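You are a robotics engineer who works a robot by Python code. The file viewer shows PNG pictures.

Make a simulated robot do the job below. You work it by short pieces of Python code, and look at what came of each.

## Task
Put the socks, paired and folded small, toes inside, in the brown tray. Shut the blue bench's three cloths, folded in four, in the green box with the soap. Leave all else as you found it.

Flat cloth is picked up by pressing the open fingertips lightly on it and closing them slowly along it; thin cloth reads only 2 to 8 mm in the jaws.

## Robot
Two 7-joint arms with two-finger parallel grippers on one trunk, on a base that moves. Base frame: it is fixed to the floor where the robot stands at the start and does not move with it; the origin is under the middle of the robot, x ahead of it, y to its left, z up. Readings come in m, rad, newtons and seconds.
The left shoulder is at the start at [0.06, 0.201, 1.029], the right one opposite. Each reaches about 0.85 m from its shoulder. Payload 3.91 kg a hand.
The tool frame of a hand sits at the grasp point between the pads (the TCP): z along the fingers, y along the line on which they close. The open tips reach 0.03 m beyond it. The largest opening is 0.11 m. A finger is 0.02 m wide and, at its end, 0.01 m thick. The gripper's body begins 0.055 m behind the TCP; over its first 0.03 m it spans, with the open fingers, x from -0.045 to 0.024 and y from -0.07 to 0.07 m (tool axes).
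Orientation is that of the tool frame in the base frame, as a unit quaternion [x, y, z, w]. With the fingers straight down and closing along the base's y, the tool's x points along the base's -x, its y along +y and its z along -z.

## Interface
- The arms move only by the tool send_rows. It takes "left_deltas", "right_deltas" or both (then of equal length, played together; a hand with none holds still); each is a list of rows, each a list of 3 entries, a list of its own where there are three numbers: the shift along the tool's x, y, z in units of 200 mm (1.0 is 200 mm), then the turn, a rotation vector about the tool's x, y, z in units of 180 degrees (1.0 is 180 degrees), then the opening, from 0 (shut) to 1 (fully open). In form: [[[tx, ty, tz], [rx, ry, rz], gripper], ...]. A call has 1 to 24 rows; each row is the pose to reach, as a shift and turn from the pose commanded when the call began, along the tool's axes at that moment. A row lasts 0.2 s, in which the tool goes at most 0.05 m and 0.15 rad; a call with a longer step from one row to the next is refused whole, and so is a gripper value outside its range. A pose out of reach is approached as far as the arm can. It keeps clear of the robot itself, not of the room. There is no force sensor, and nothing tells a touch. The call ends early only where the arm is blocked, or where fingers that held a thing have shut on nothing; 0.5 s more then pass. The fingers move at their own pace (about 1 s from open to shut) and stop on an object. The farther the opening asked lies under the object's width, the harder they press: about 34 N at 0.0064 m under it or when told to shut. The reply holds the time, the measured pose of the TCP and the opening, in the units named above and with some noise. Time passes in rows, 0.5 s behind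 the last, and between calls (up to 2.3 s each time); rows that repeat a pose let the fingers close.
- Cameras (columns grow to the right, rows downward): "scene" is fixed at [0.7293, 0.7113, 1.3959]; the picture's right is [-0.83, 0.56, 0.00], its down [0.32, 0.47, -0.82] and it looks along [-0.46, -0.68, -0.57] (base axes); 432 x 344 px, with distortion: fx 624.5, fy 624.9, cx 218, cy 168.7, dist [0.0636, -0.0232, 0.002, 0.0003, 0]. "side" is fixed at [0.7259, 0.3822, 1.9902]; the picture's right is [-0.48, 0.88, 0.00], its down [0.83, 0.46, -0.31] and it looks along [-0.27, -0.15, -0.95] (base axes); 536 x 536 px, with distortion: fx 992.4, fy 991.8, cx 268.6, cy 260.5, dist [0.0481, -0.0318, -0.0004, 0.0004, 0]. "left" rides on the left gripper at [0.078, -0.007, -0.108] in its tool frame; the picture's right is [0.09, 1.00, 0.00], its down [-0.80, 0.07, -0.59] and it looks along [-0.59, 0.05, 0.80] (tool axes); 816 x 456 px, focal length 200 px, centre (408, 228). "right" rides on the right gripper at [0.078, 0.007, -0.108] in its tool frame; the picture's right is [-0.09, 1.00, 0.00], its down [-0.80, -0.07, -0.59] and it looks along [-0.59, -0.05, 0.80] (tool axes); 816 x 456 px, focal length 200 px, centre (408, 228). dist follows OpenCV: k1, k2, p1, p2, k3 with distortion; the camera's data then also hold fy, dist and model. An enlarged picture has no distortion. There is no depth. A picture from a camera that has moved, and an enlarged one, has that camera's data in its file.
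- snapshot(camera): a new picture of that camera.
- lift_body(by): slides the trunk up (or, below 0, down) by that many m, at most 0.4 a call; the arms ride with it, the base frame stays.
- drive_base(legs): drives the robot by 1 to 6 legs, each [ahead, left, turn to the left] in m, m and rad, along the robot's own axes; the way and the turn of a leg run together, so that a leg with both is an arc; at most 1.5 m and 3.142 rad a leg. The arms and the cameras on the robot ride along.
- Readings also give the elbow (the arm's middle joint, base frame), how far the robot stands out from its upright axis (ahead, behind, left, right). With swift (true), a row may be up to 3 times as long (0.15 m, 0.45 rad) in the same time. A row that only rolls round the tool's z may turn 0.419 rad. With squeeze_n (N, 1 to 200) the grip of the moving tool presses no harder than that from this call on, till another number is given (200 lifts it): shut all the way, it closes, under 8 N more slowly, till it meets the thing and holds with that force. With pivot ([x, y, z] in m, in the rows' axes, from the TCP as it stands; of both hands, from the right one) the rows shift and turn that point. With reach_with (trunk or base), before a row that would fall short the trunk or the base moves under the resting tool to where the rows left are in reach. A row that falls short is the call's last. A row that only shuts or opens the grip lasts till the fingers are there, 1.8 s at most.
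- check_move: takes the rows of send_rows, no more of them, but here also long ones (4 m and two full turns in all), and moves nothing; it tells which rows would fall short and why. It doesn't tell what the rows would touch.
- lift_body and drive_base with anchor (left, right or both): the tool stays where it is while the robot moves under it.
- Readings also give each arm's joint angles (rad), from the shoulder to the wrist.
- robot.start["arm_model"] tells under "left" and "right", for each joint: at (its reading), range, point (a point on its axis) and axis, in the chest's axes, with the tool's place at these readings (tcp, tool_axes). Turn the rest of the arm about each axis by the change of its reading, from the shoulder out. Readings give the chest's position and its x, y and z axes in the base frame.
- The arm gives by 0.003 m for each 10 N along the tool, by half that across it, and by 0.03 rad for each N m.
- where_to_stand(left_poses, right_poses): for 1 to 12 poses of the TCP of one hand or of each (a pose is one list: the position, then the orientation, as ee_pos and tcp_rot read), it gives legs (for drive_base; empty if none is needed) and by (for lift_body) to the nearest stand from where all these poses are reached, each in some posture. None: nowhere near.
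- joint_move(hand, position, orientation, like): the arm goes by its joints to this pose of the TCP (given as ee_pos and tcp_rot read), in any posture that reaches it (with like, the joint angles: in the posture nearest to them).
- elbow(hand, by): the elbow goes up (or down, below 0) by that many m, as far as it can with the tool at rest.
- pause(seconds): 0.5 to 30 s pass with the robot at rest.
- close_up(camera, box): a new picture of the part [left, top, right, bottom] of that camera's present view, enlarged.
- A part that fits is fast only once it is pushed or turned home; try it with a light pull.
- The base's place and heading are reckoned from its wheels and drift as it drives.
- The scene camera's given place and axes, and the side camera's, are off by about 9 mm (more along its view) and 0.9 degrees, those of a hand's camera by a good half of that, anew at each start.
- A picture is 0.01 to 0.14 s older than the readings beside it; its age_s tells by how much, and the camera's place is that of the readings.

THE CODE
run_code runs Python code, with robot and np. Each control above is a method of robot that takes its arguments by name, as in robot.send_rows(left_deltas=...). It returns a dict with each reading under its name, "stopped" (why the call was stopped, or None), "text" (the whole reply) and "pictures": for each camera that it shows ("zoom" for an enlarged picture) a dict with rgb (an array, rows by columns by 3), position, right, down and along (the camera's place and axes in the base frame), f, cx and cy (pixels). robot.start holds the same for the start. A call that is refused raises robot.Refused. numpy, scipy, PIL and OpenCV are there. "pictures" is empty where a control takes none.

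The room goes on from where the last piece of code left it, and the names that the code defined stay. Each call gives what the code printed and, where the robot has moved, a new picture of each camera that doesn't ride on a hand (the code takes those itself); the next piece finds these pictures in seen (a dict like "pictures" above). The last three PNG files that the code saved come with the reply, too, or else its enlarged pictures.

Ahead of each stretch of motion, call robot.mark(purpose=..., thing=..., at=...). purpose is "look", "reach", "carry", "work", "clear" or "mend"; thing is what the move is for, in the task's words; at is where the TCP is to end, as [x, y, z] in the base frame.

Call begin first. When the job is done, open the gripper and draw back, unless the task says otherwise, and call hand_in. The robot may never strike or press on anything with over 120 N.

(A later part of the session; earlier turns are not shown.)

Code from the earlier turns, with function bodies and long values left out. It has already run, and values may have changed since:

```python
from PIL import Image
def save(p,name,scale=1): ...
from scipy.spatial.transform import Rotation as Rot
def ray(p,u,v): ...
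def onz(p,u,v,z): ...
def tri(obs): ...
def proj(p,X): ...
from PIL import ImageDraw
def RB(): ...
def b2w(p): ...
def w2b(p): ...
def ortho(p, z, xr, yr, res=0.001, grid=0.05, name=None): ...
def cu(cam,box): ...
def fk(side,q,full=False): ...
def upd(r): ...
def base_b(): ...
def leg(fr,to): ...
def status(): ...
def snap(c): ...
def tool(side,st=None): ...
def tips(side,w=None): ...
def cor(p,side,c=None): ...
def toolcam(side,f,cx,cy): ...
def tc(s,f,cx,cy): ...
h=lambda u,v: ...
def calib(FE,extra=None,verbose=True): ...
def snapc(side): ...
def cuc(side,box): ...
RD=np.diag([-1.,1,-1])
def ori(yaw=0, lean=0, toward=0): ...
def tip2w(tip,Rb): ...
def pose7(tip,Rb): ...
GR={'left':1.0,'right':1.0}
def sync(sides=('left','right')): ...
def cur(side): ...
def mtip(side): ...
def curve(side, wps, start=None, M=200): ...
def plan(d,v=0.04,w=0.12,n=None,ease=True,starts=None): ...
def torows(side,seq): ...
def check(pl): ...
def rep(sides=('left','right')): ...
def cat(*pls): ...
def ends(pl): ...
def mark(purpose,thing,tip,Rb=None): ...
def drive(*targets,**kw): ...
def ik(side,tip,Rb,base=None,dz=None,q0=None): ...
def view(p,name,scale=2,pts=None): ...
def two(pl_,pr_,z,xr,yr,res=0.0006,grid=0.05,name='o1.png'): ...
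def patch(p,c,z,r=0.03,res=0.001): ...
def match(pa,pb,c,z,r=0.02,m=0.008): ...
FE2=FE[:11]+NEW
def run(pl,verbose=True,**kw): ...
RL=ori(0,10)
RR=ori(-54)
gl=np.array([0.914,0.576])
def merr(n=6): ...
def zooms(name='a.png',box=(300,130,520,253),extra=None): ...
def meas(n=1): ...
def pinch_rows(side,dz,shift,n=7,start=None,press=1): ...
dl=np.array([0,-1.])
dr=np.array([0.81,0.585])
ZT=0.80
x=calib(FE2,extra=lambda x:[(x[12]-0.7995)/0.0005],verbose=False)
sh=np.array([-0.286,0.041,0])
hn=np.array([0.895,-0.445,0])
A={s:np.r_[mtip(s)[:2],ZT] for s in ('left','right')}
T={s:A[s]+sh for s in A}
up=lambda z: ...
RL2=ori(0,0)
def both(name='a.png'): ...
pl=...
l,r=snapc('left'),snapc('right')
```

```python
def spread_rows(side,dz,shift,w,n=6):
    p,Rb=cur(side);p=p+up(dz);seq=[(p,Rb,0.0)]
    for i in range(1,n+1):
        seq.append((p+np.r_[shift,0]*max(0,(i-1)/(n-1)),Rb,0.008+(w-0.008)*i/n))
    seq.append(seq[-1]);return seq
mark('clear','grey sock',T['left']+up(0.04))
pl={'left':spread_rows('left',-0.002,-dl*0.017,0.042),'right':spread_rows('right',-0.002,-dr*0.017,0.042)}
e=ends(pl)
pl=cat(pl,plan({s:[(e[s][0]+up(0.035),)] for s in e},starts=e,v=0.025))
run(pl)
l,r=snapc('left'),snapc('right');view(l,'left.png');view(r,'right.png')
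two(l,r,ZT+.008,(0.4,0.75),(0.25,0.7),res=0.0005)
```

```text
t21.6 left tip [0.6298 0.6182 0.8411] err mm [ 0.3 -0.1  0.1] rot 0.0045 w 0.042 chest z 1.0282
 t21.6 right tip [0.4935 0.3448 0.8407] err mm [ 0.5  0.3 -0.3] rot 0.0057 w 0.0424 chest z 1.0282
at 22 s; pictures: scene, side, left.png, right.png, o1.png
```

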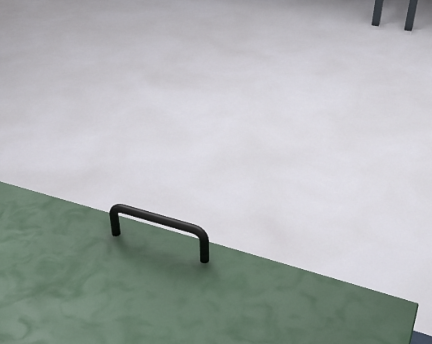

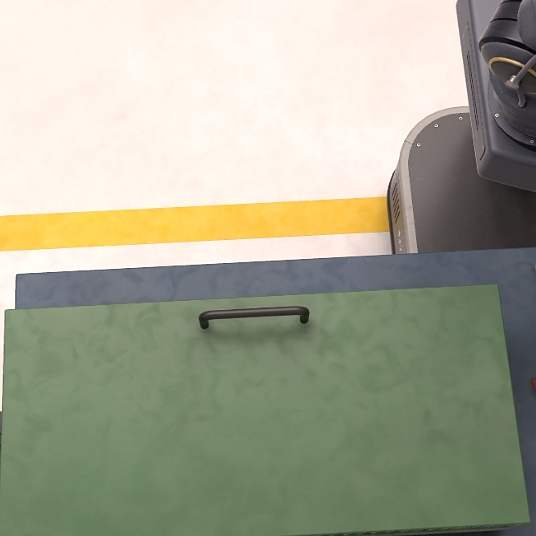

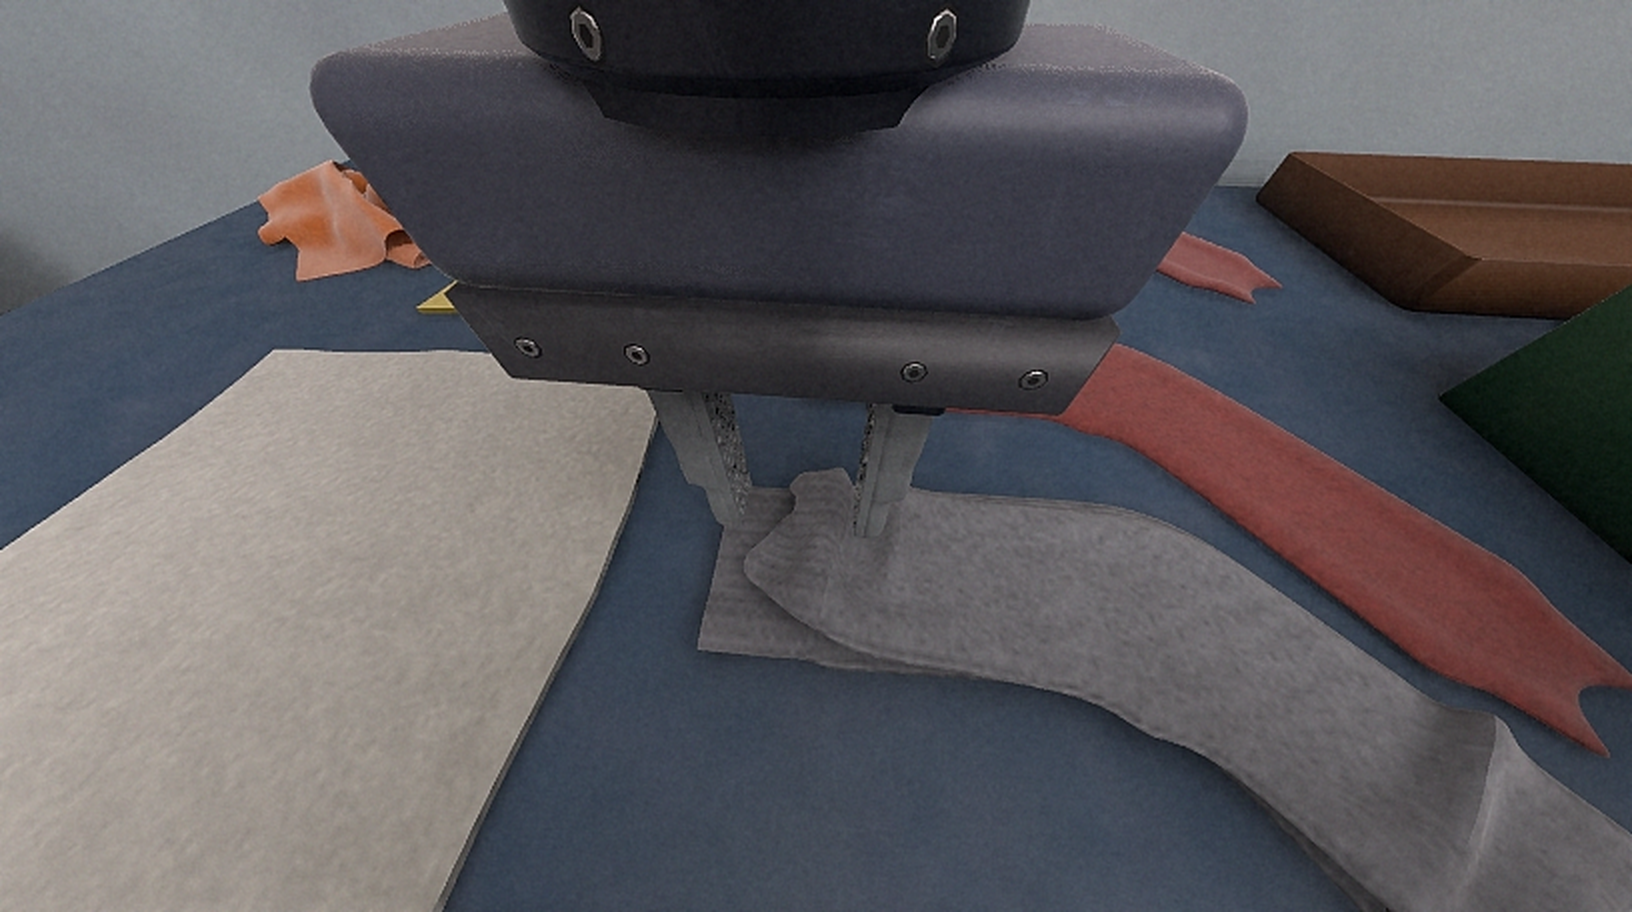

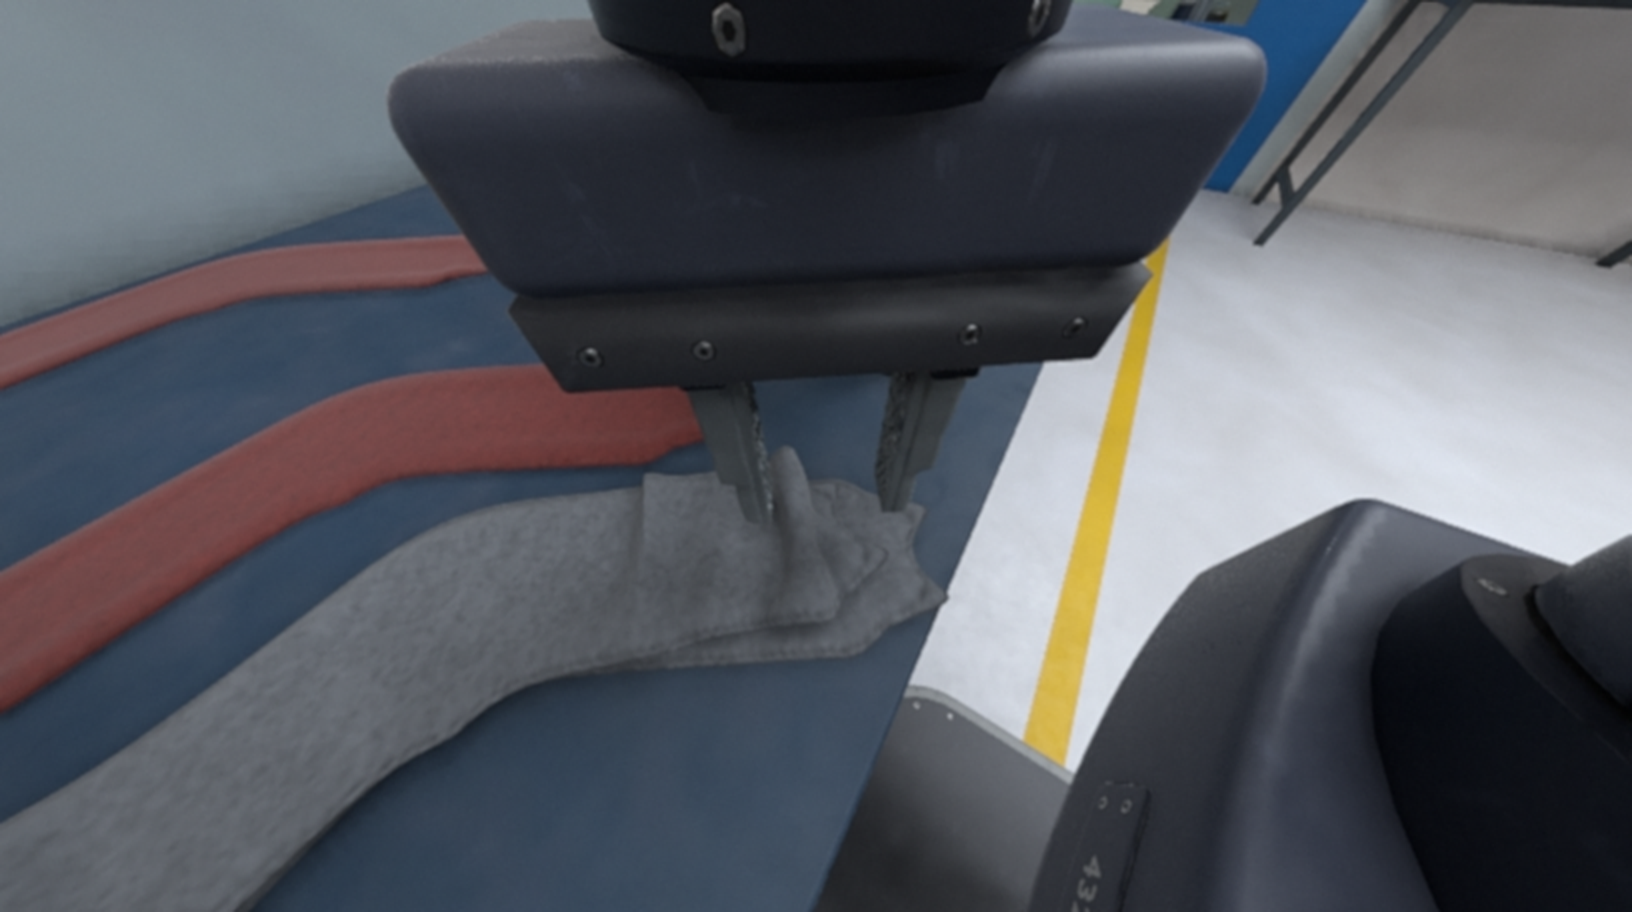

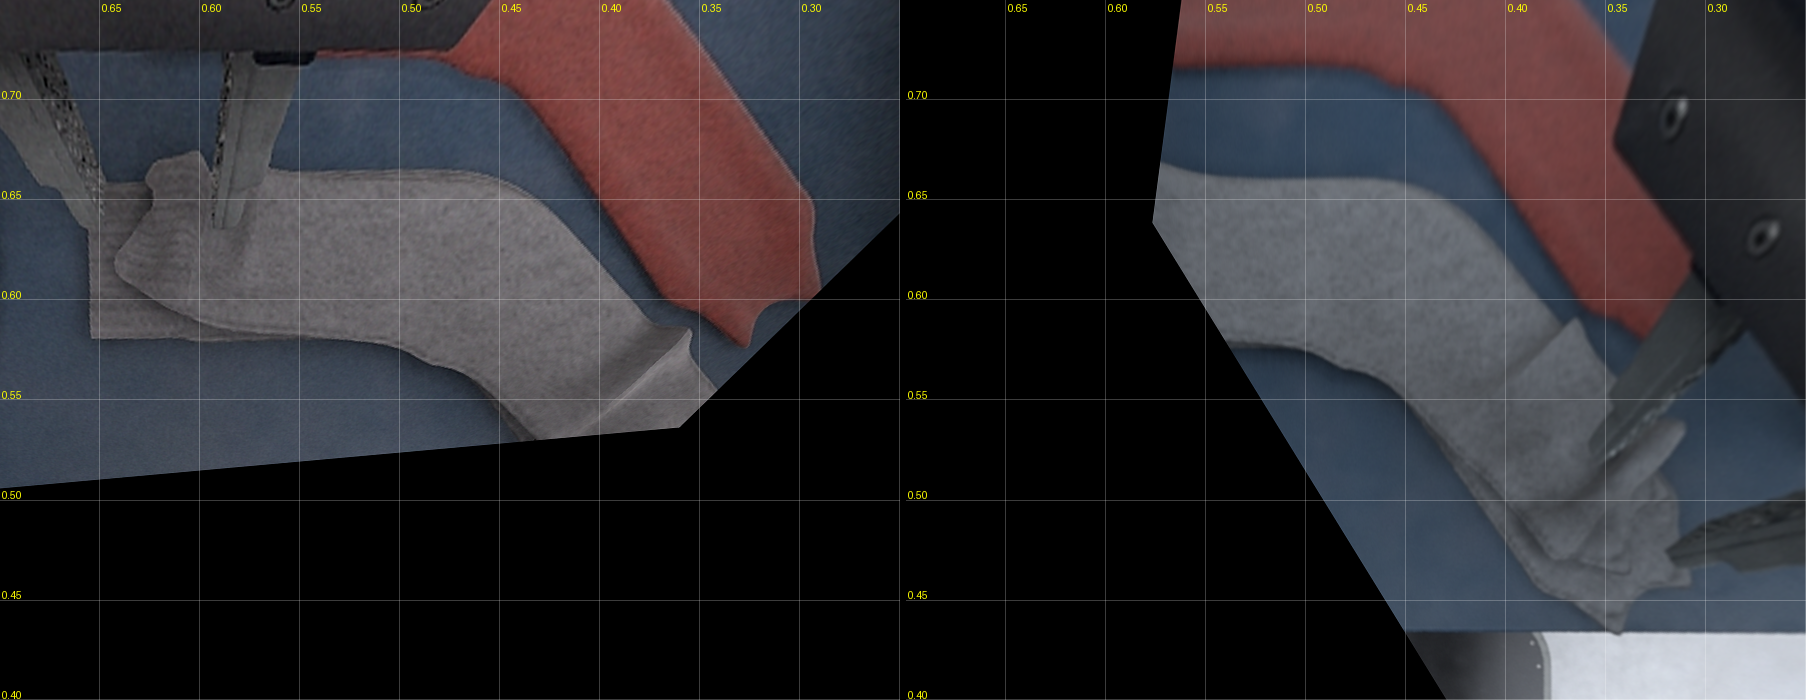

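```python
def hires(side,xr,yr,z,res=0.0003,grid=0.01,name=None,pts=None):
    p=snapc(side);c=np.array([[x,y,z] for x in xr for y in yr]);uv,zz=proj(p,b2w(c))
    b=[max(0,uv[:,0].min()),max(0,uv[:,1].min()),min(816,uv[:,0].max()),min(456,uv[:,1].max())]
    if (zz<0.01).any(): b=[0,0,816,456]
    zp=cuc(side,b) if (b[2]-b[0]<700 and b[3]-b[1]<400) else p
    im=ortho(zp,z,xr,yr,res,grid)
    if pts is not None:
        d=ImageDraw.Draw(im)
        for q in pts:
            u,v=(yr[1]-q[1])/res,(xr[1]-q[0])/res;d.ellipse([u-3,v-3,u+3,v+3],outline='lime')
    if name: im.save(name)
    return im
hires('right',(0.42,0.6),(0.27,0.45),ZT+0.004,res=0.0002,name='o1.png')
zooms(box=(280,100,540,246))
```

```text
at 22 s; pictures: o1.png, a.png
```

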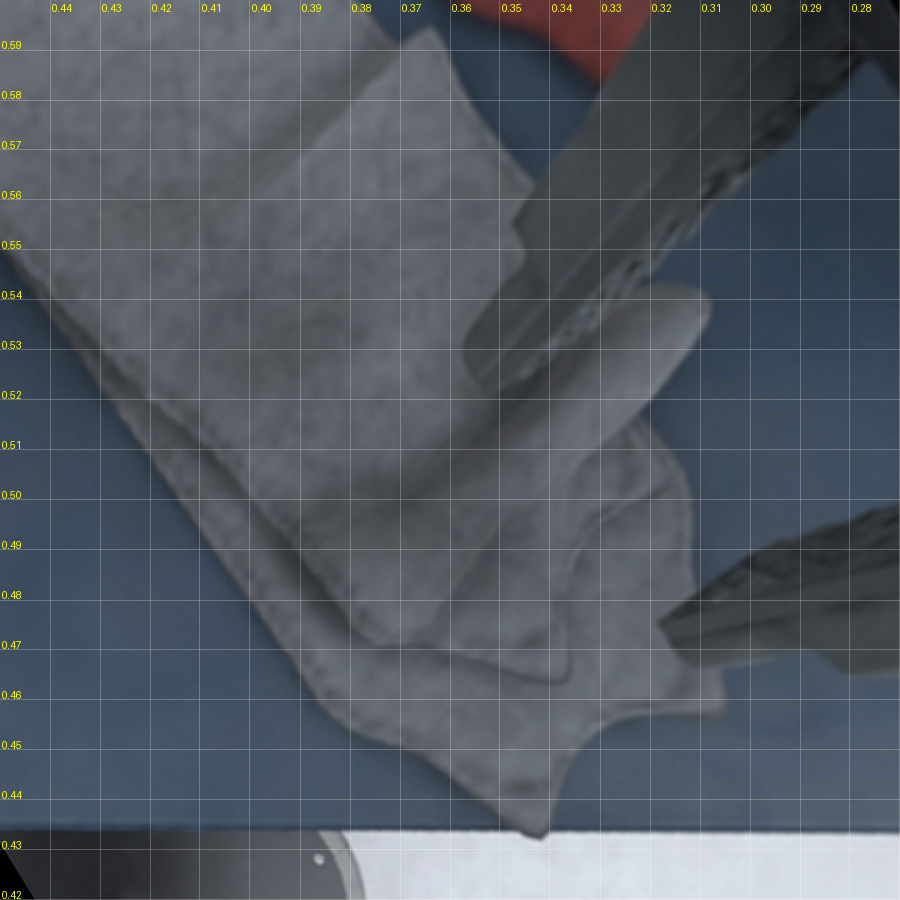

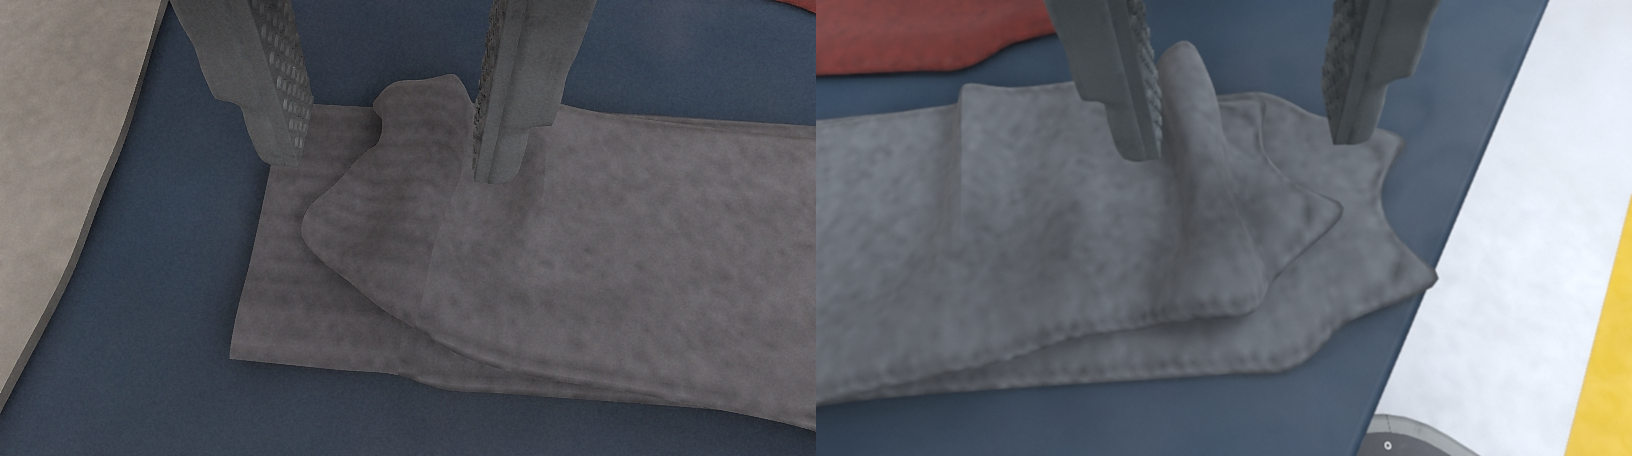

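```python
def az(u): return np.degrees(np.arctan2(u[1],u[0]))
def pinch_seq(outer,u,w,yaw,za,zb,press=0.003,stay=1.0,n=7,rmax=12,extra=None,wend=0.007):
    # outer: xy of the outer pad; u: unit vector outer->inner; stay=1 keeps the inner finger still
    u=np.array(u,float);u/=np.linalg.norm(u);outer=np.array(outer,float);seq=[]
    def pose(g,gs):
        rho=np.clip(np.degrees(np.arctan2(zb-za,g+0.01)),-rmax,rmax)
        Rb=ori(0,rho,az(u))@RD.T@(ori(yaw) if extra is None else ori(yaw,*extra))
        c=outer+u*(w/2+(2*stay-1)*(w-gs)/2)
        hh=(g/2+0.005)*np.sin(np.radians(rho))
        z=max(za+hh,zb-hh)+0.004*abs(np.sin(np.radians(rho)))+0.01*abs(Rb[2,0])-press
        return np.r_[c,z],Rb
    first=(*pose(w,w),w);gs=[w]
    for i in range(1,n+1):
        g=w*(1-i/n);g=0 if g<0.010 else g
        seq.append((*pose(max(gs[-1],wend),max(gs[-1],wend)),g));gs.append(g)
    seq+=[(*pose(wend,wend),0)]*2
    return first,seq
def hold(seq,N): return seq+[seq[-1]]*(N-len(seq))
def pad(pl):
    N=max(len(v) for v in pl.values());return {s:hold(pl[s],N) for s in pl}
u=np.array([0.825,0.565])
first,seq=pinch_seq([0.467,0.338],u,0.052,-55.5,0.8028,0.8048)
print(first[0],seq[-1][0])
mark('reach','grey socks',seq[-1][0])
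a=plan({'right':[(first[0]+up(0.018),first[1],first[2]),(first[0],)]},v=0.015)['right']
b=plan({'left':[([0.63,0.68,ZT+0.11],ori(-8)),([0.62,0.87,ZT+0.2],ori(-30))]},v=0.035)['left']
pl=pad({'right':a+[a[-1]]+seq,'left':b});check(pl);run(pl)
z=cu('right',(280,100,540,246));Image.fromarray(z['rgb']).rotate(180).resize((1632,912)).save('a.png')
```

```text
[0.4885 0.3527 0.8009] [0.507  0.3654 0.8013]
check 15 rows: every row is in reach
 t25.8 right tip [0.5074 0.3662 0.8039] err mm [0.4 0.8 2.6] rot 0.0042 w 0.0066 chest z 1.0283
 t25.8 left tip [0.6207 0.8697 1.0004] err mm [ 0.7 -0.3  0.4] rot 0.0069 w 0.042 chest z 1.0283
at 26 s; pictures: scene, side, a.png
```

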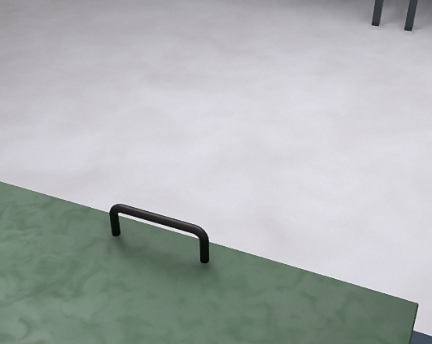

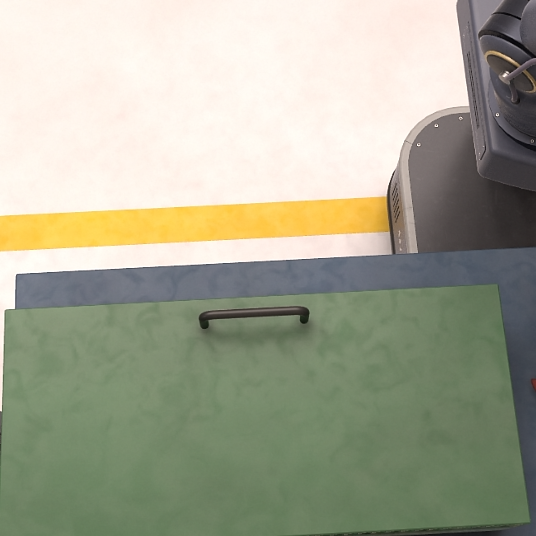

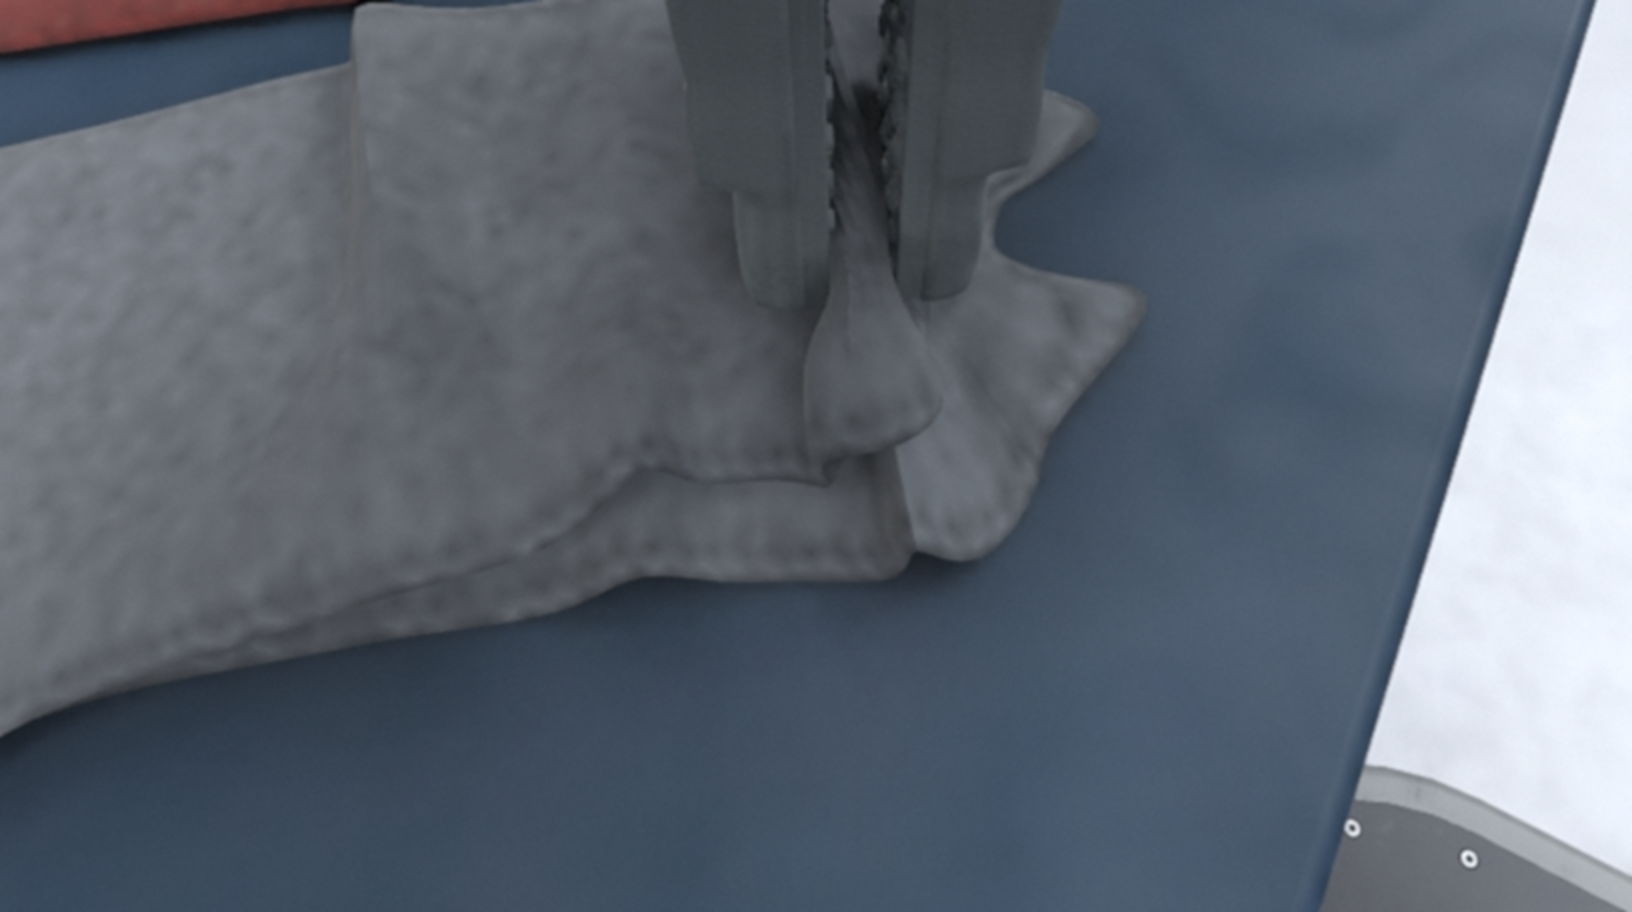

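```python
from scipy.spatial.transform import Slerp
def slerp(Ra,Rb,a): return Ra@Rot.from_rotvec(a*Rot.from_matrix(Ra.T@Rb).as_rotvec()).as_matrix()
def arc_wps(p0,R0_,p1,R1_,h,K=6,pw=1.0):
    w=[]
    for i in range(1,K+1):
        t=i/K;a=(1-np.cos(np.pi*t))/2*0.6+0.4*t
        p=p0+(p1-p0)*a+up(h*np.sin(np.pi*t));w.append((p,slerp(R0_,R1_,t**pw)))
    return w
p0,R0_=cur('right');p0=mtip('right')
G1=np.array([0.619,0.552,0.828]);R1_=ori(-6,38,-96)
mark('work','grey socks',G1,R1_)
pl=plan({'right':arc_wps(p0,R0_,G1,R1_,0.07)},v=0.025,w=0.09);check(pl);run(pl)
l,r=snapc('left'),snapc('right');view(l,'left.png');view(r,'right.png')
```

```text
check 15 rows: every row is in reach
 t29.7 right tip [0.6202 0.5518 0.828 ] err mm [ 1.2 -0.2 -0. ] rot 0.005 w 0.006 chest z 1.0282
at 30 s; pictures: scene, side, left.png, right.png
```

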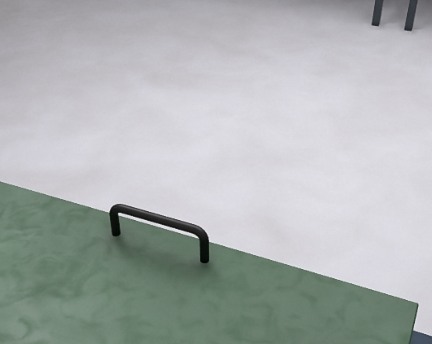

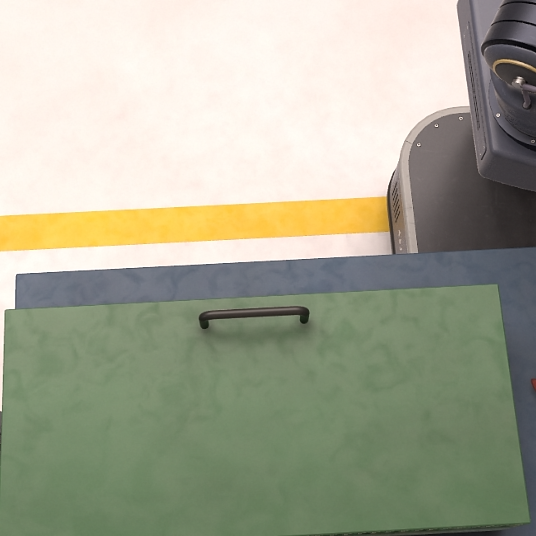

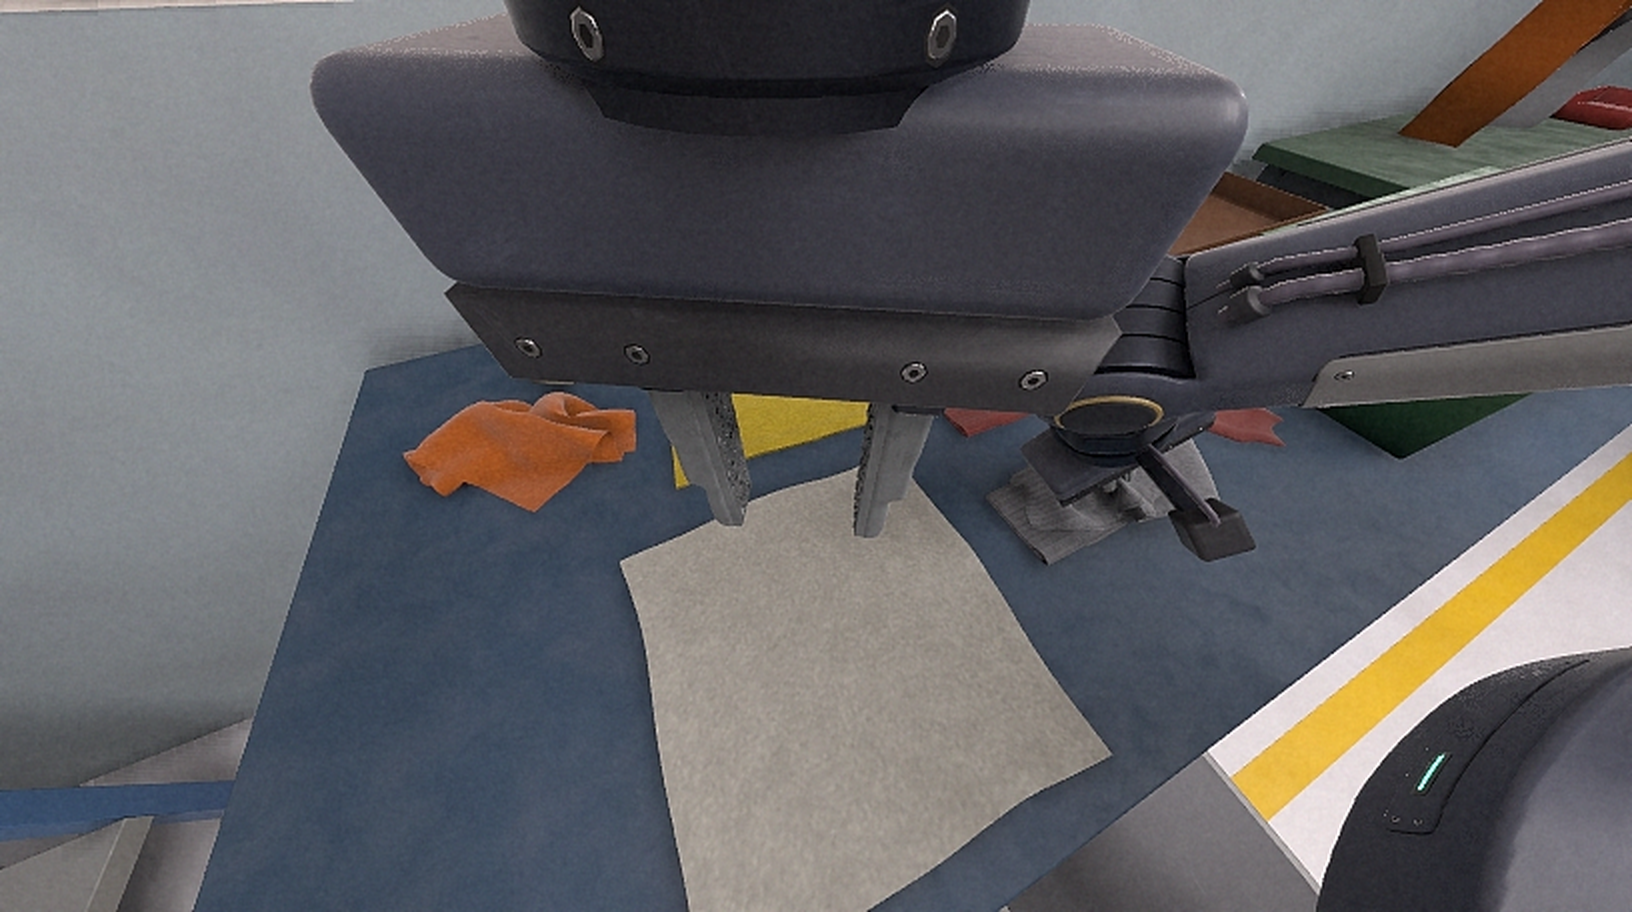

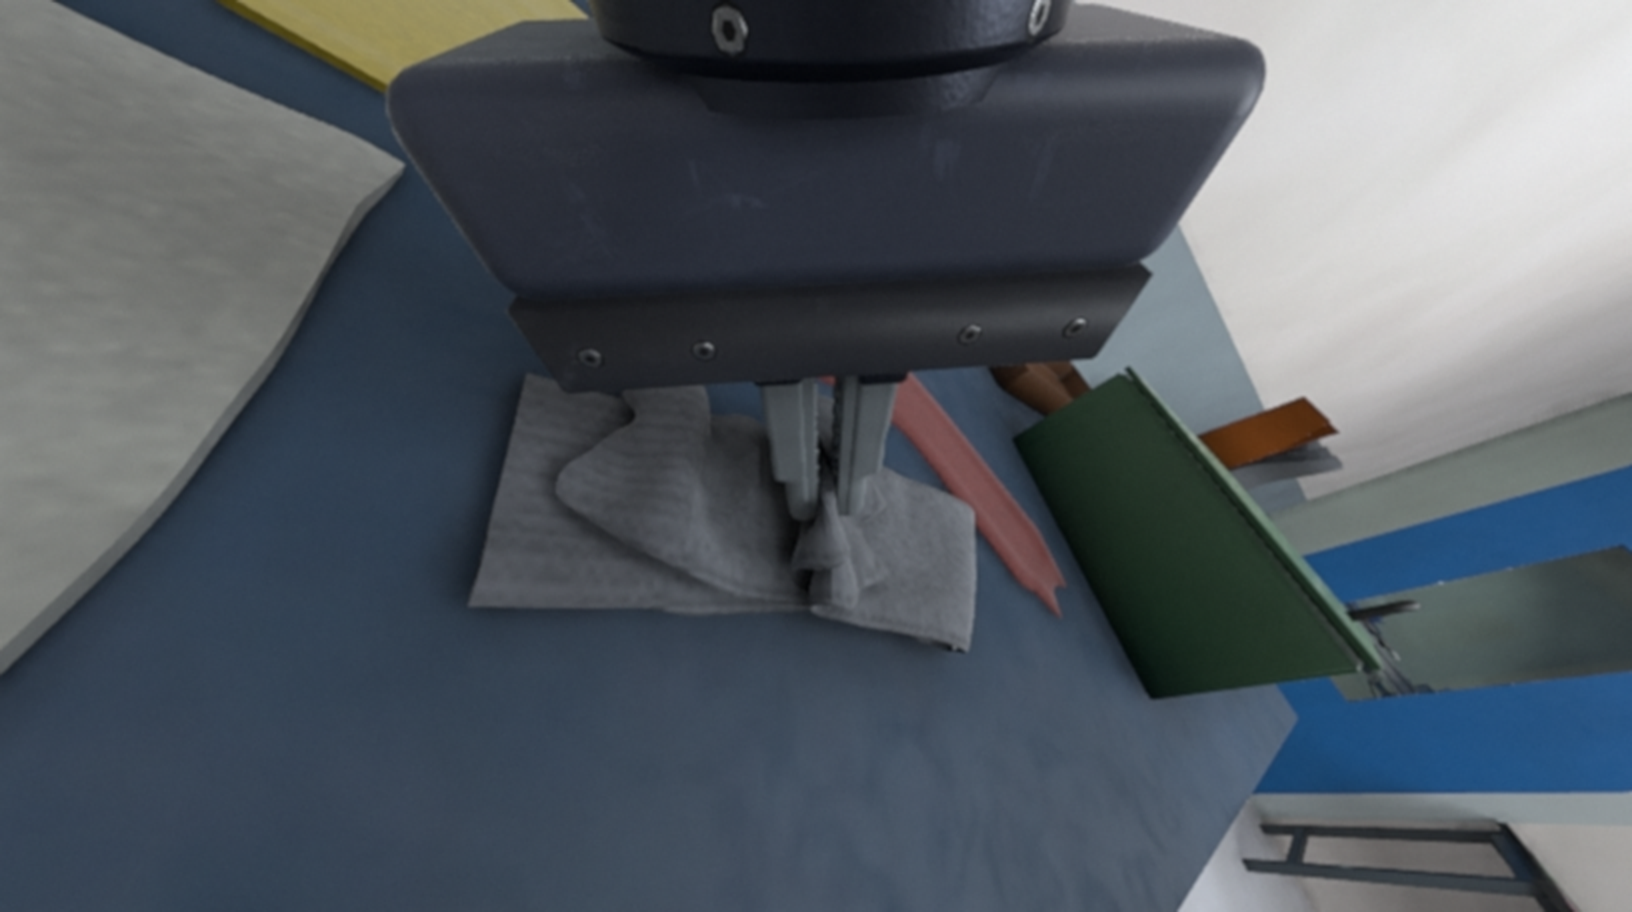

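```python
def release_seq(side,w=0.03,n=3,dz=0.0):
    p,Rb=cur(side);return [(p+up(dz),Rb,w)]*n
p,Rb=cur('right')
mark('clear','grey socks',[0.62,0.625,0.865])
a={'right':release_seq('right',0.028,3)}
pl=cat(a,plan({'right':[(p-Rb[:,2]*0.035+[0,0.01,0],Rb),([0.62,0.625,0.868],ori(0),0.045)]},starts=ends(a),v=0.025))
run(pl)
l,r=snapc('left'),snapc('right')
a=hires('right',(0.53,0.71),(0.38,0.70),ZT+0.006,res=0.0002,name='o1.png')
def look(side,c,size,name=None,scale=2):
    p=snapc(side);uv,zz=proj(p,b2w(np.array(c,float)));hw=max(68,size/2*200/zz);hh=hw*456/816
    cx=np.clip(uv[0],hw,816-hw);cy=np.clip(uv[1],hh,456-hh)
    z=cuc(side,[cx-hw,cy-hh,cx+hw,cy+hh]) if hw<400 else p
    im=Image.fromarray(z['rgb']).rotate(180).resize((int(816*scale),int(456*scale)),Image.LANCZOS)
    if name: im.save(name)
    return z,im
look('right',[0.62,0.55,0.81],0.36,'a.png');look('left',[0.62,0.55,0.81],0.36,'b.png');
```

```text
t32.9 right tip [0.6208 0.6245 0.8682] err mm [ 0.8 -0.5  0.2] rot 0.0047 w 0.045 chest z 1.0282
at 33 s; pictures: scene, side, o1.png, a.png, b.png
```

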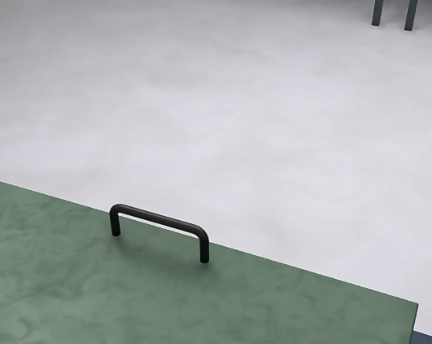

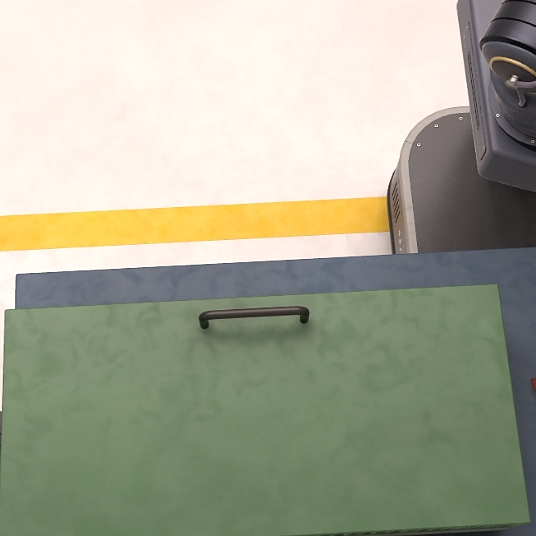

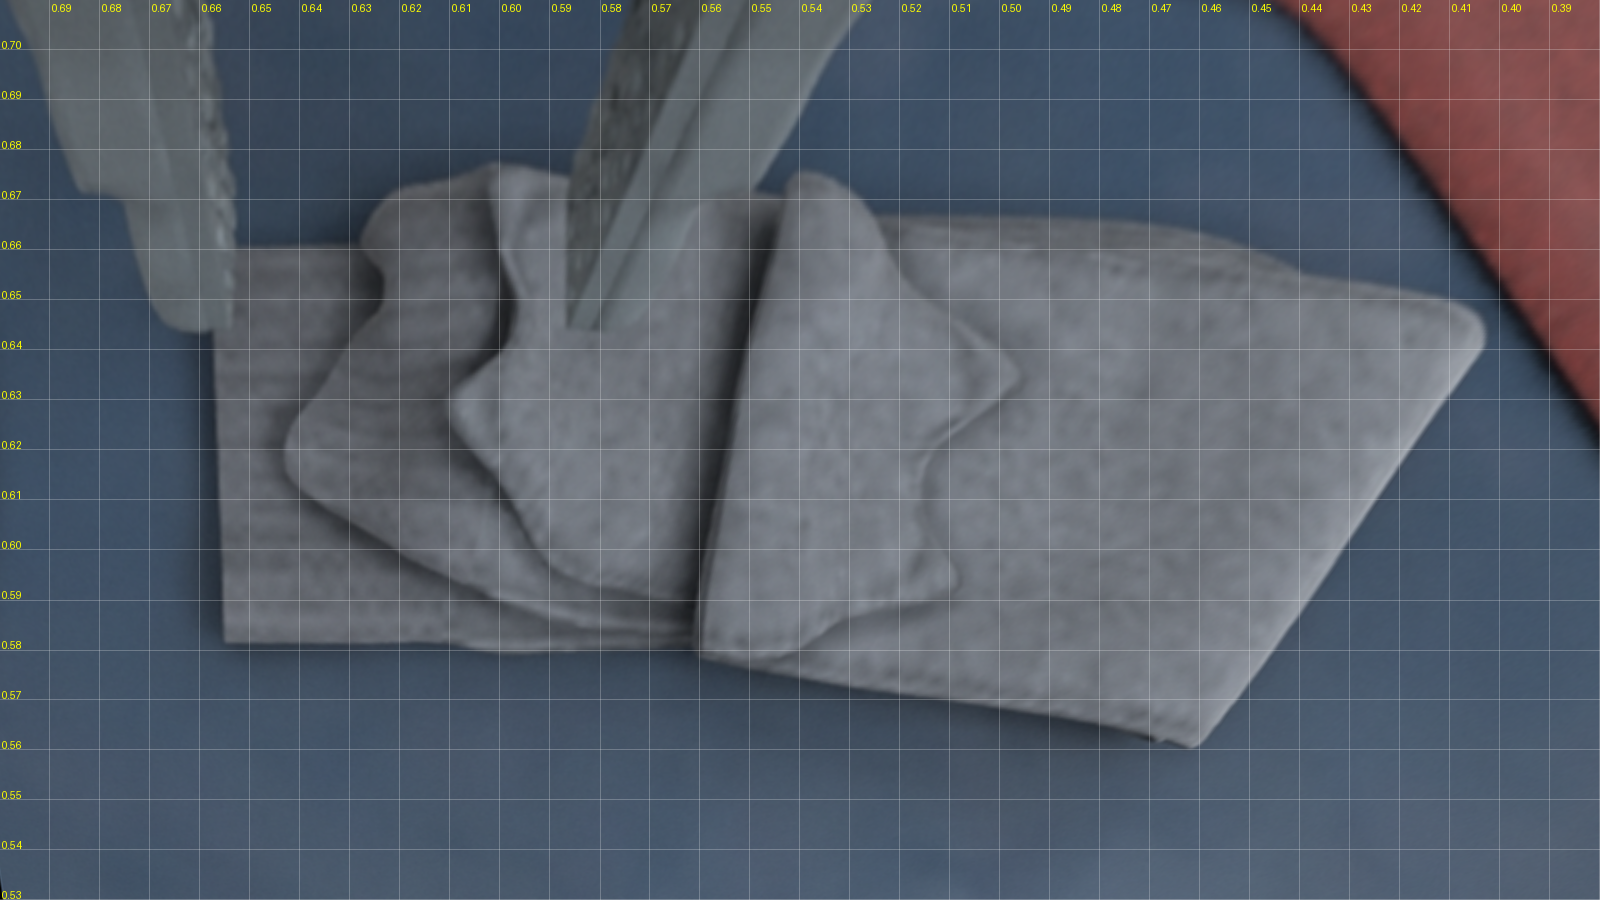

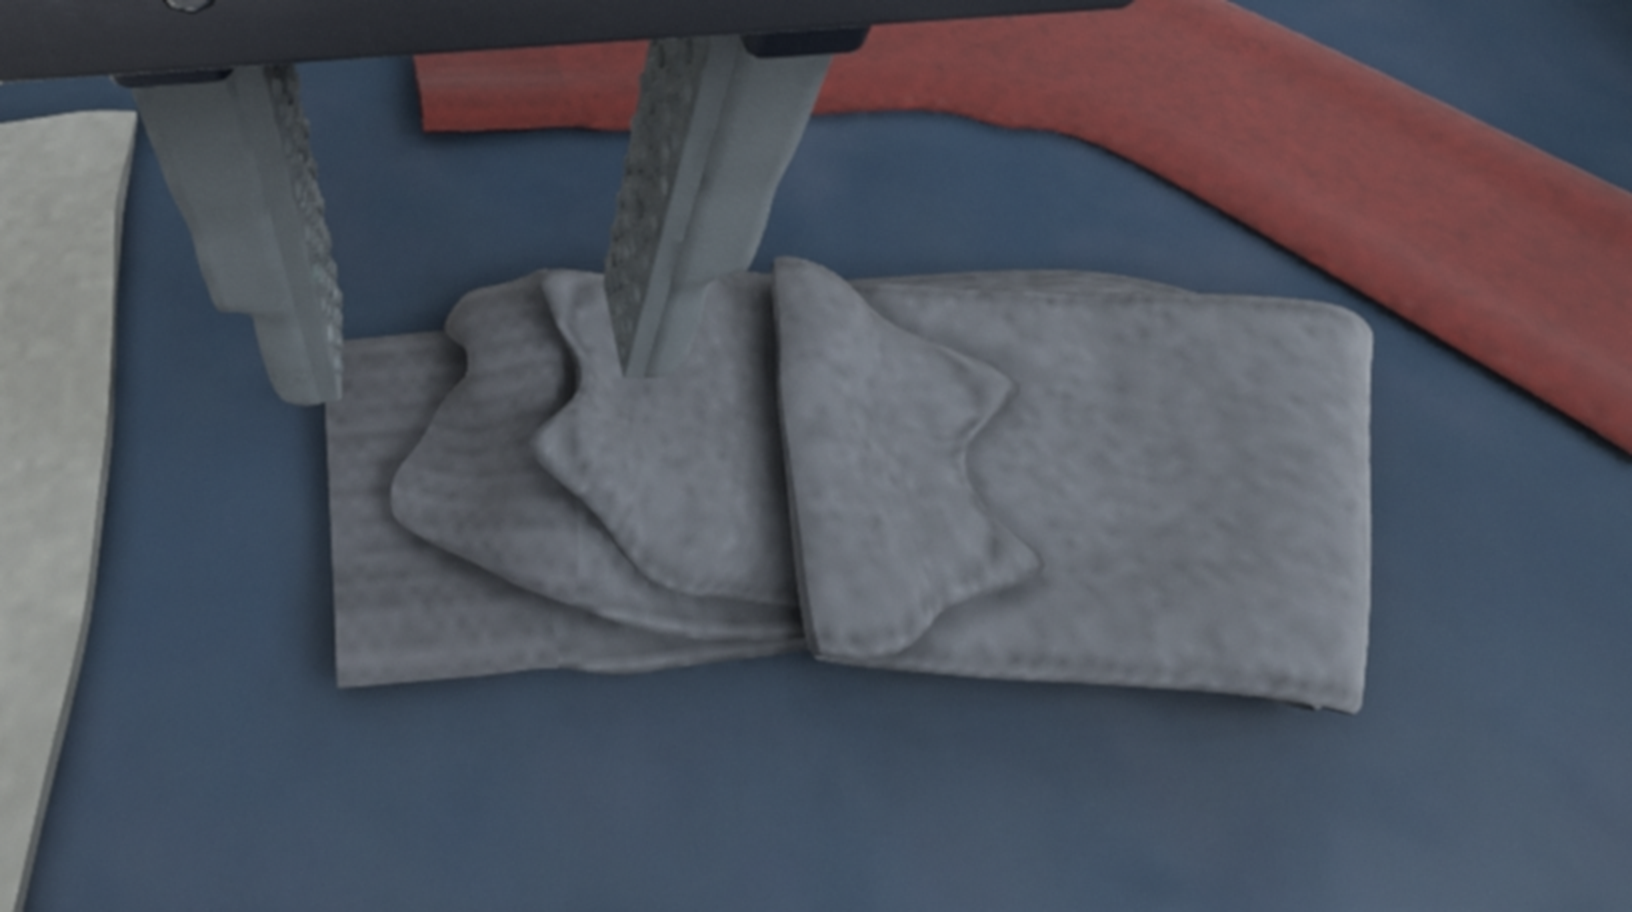

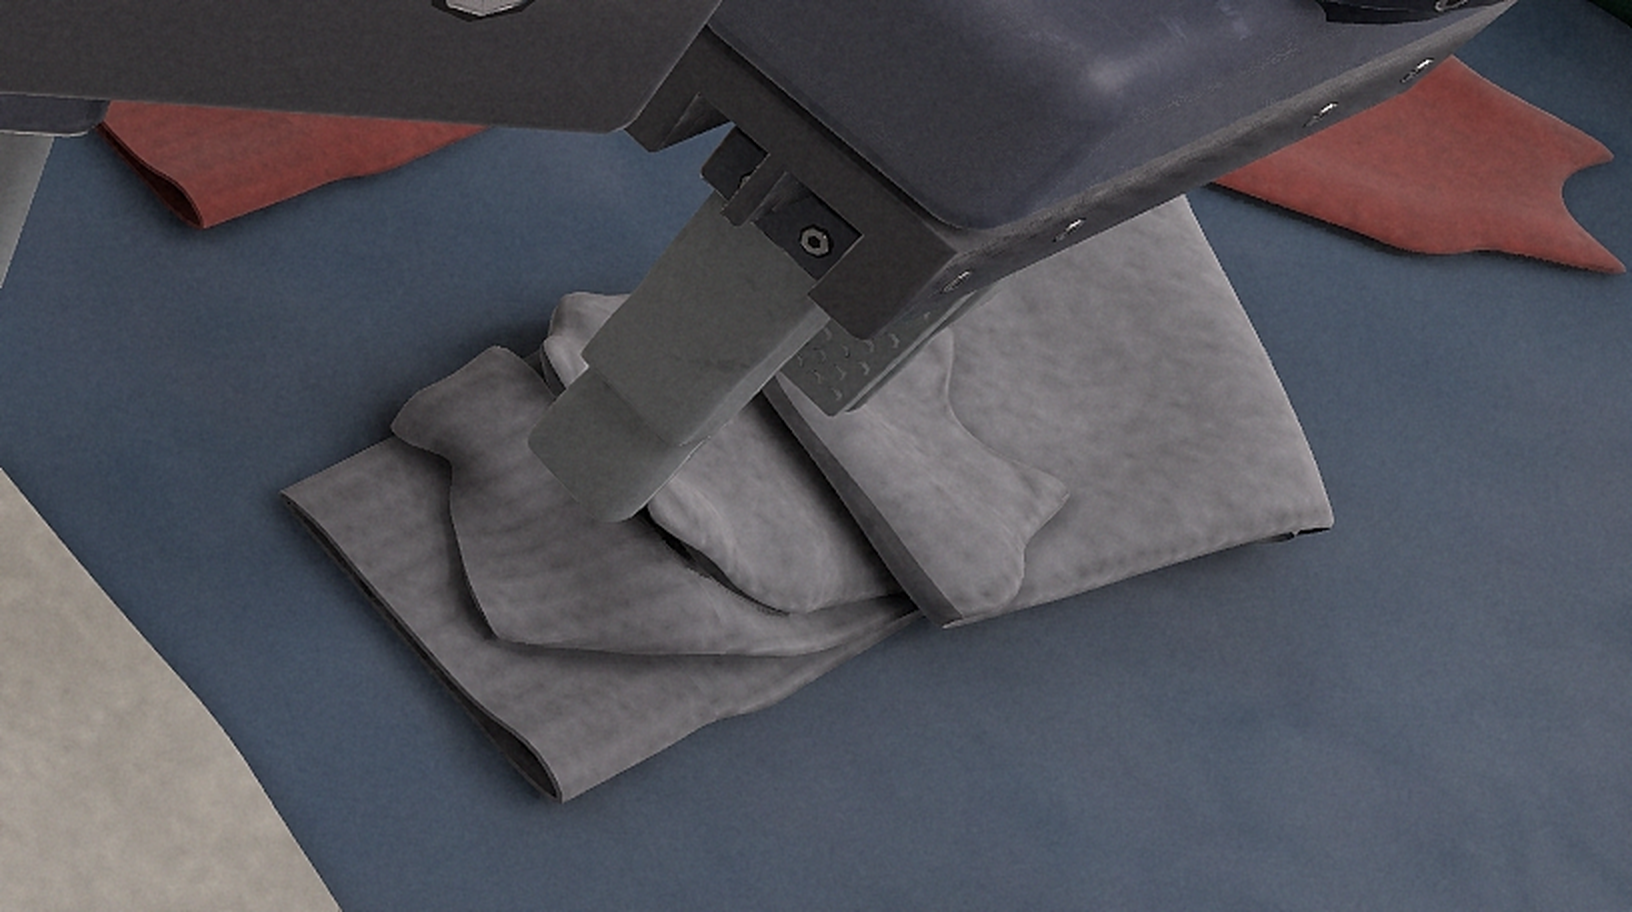

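```python
first,seq=pinch_seq([0.624,0.6505],[0,-1],0.040,0,0.8024,0.8042)
mark('reach','grey socks',seq[-1][0])
a=plan({'right':[(first[0]+up(0.022),first[1],first[2]),(first[0],)]},v=0.02)['right']
pl={'right':a+[a[-1]]+seq};run(pl)
look('right',[0.62,0.58,0.81],0.24,'a.png');look('left',[0.62,0.58,0.81],0.3,'b.png');
```

```text
t36.2 right tip [0.6256 0.6159 0.8061] err mm [1.6 1.9 5.3] rot 0.0036 w 0.0042 chest z 1.0277
at 36 s; pictures: scene, side, a.png, b.png
```

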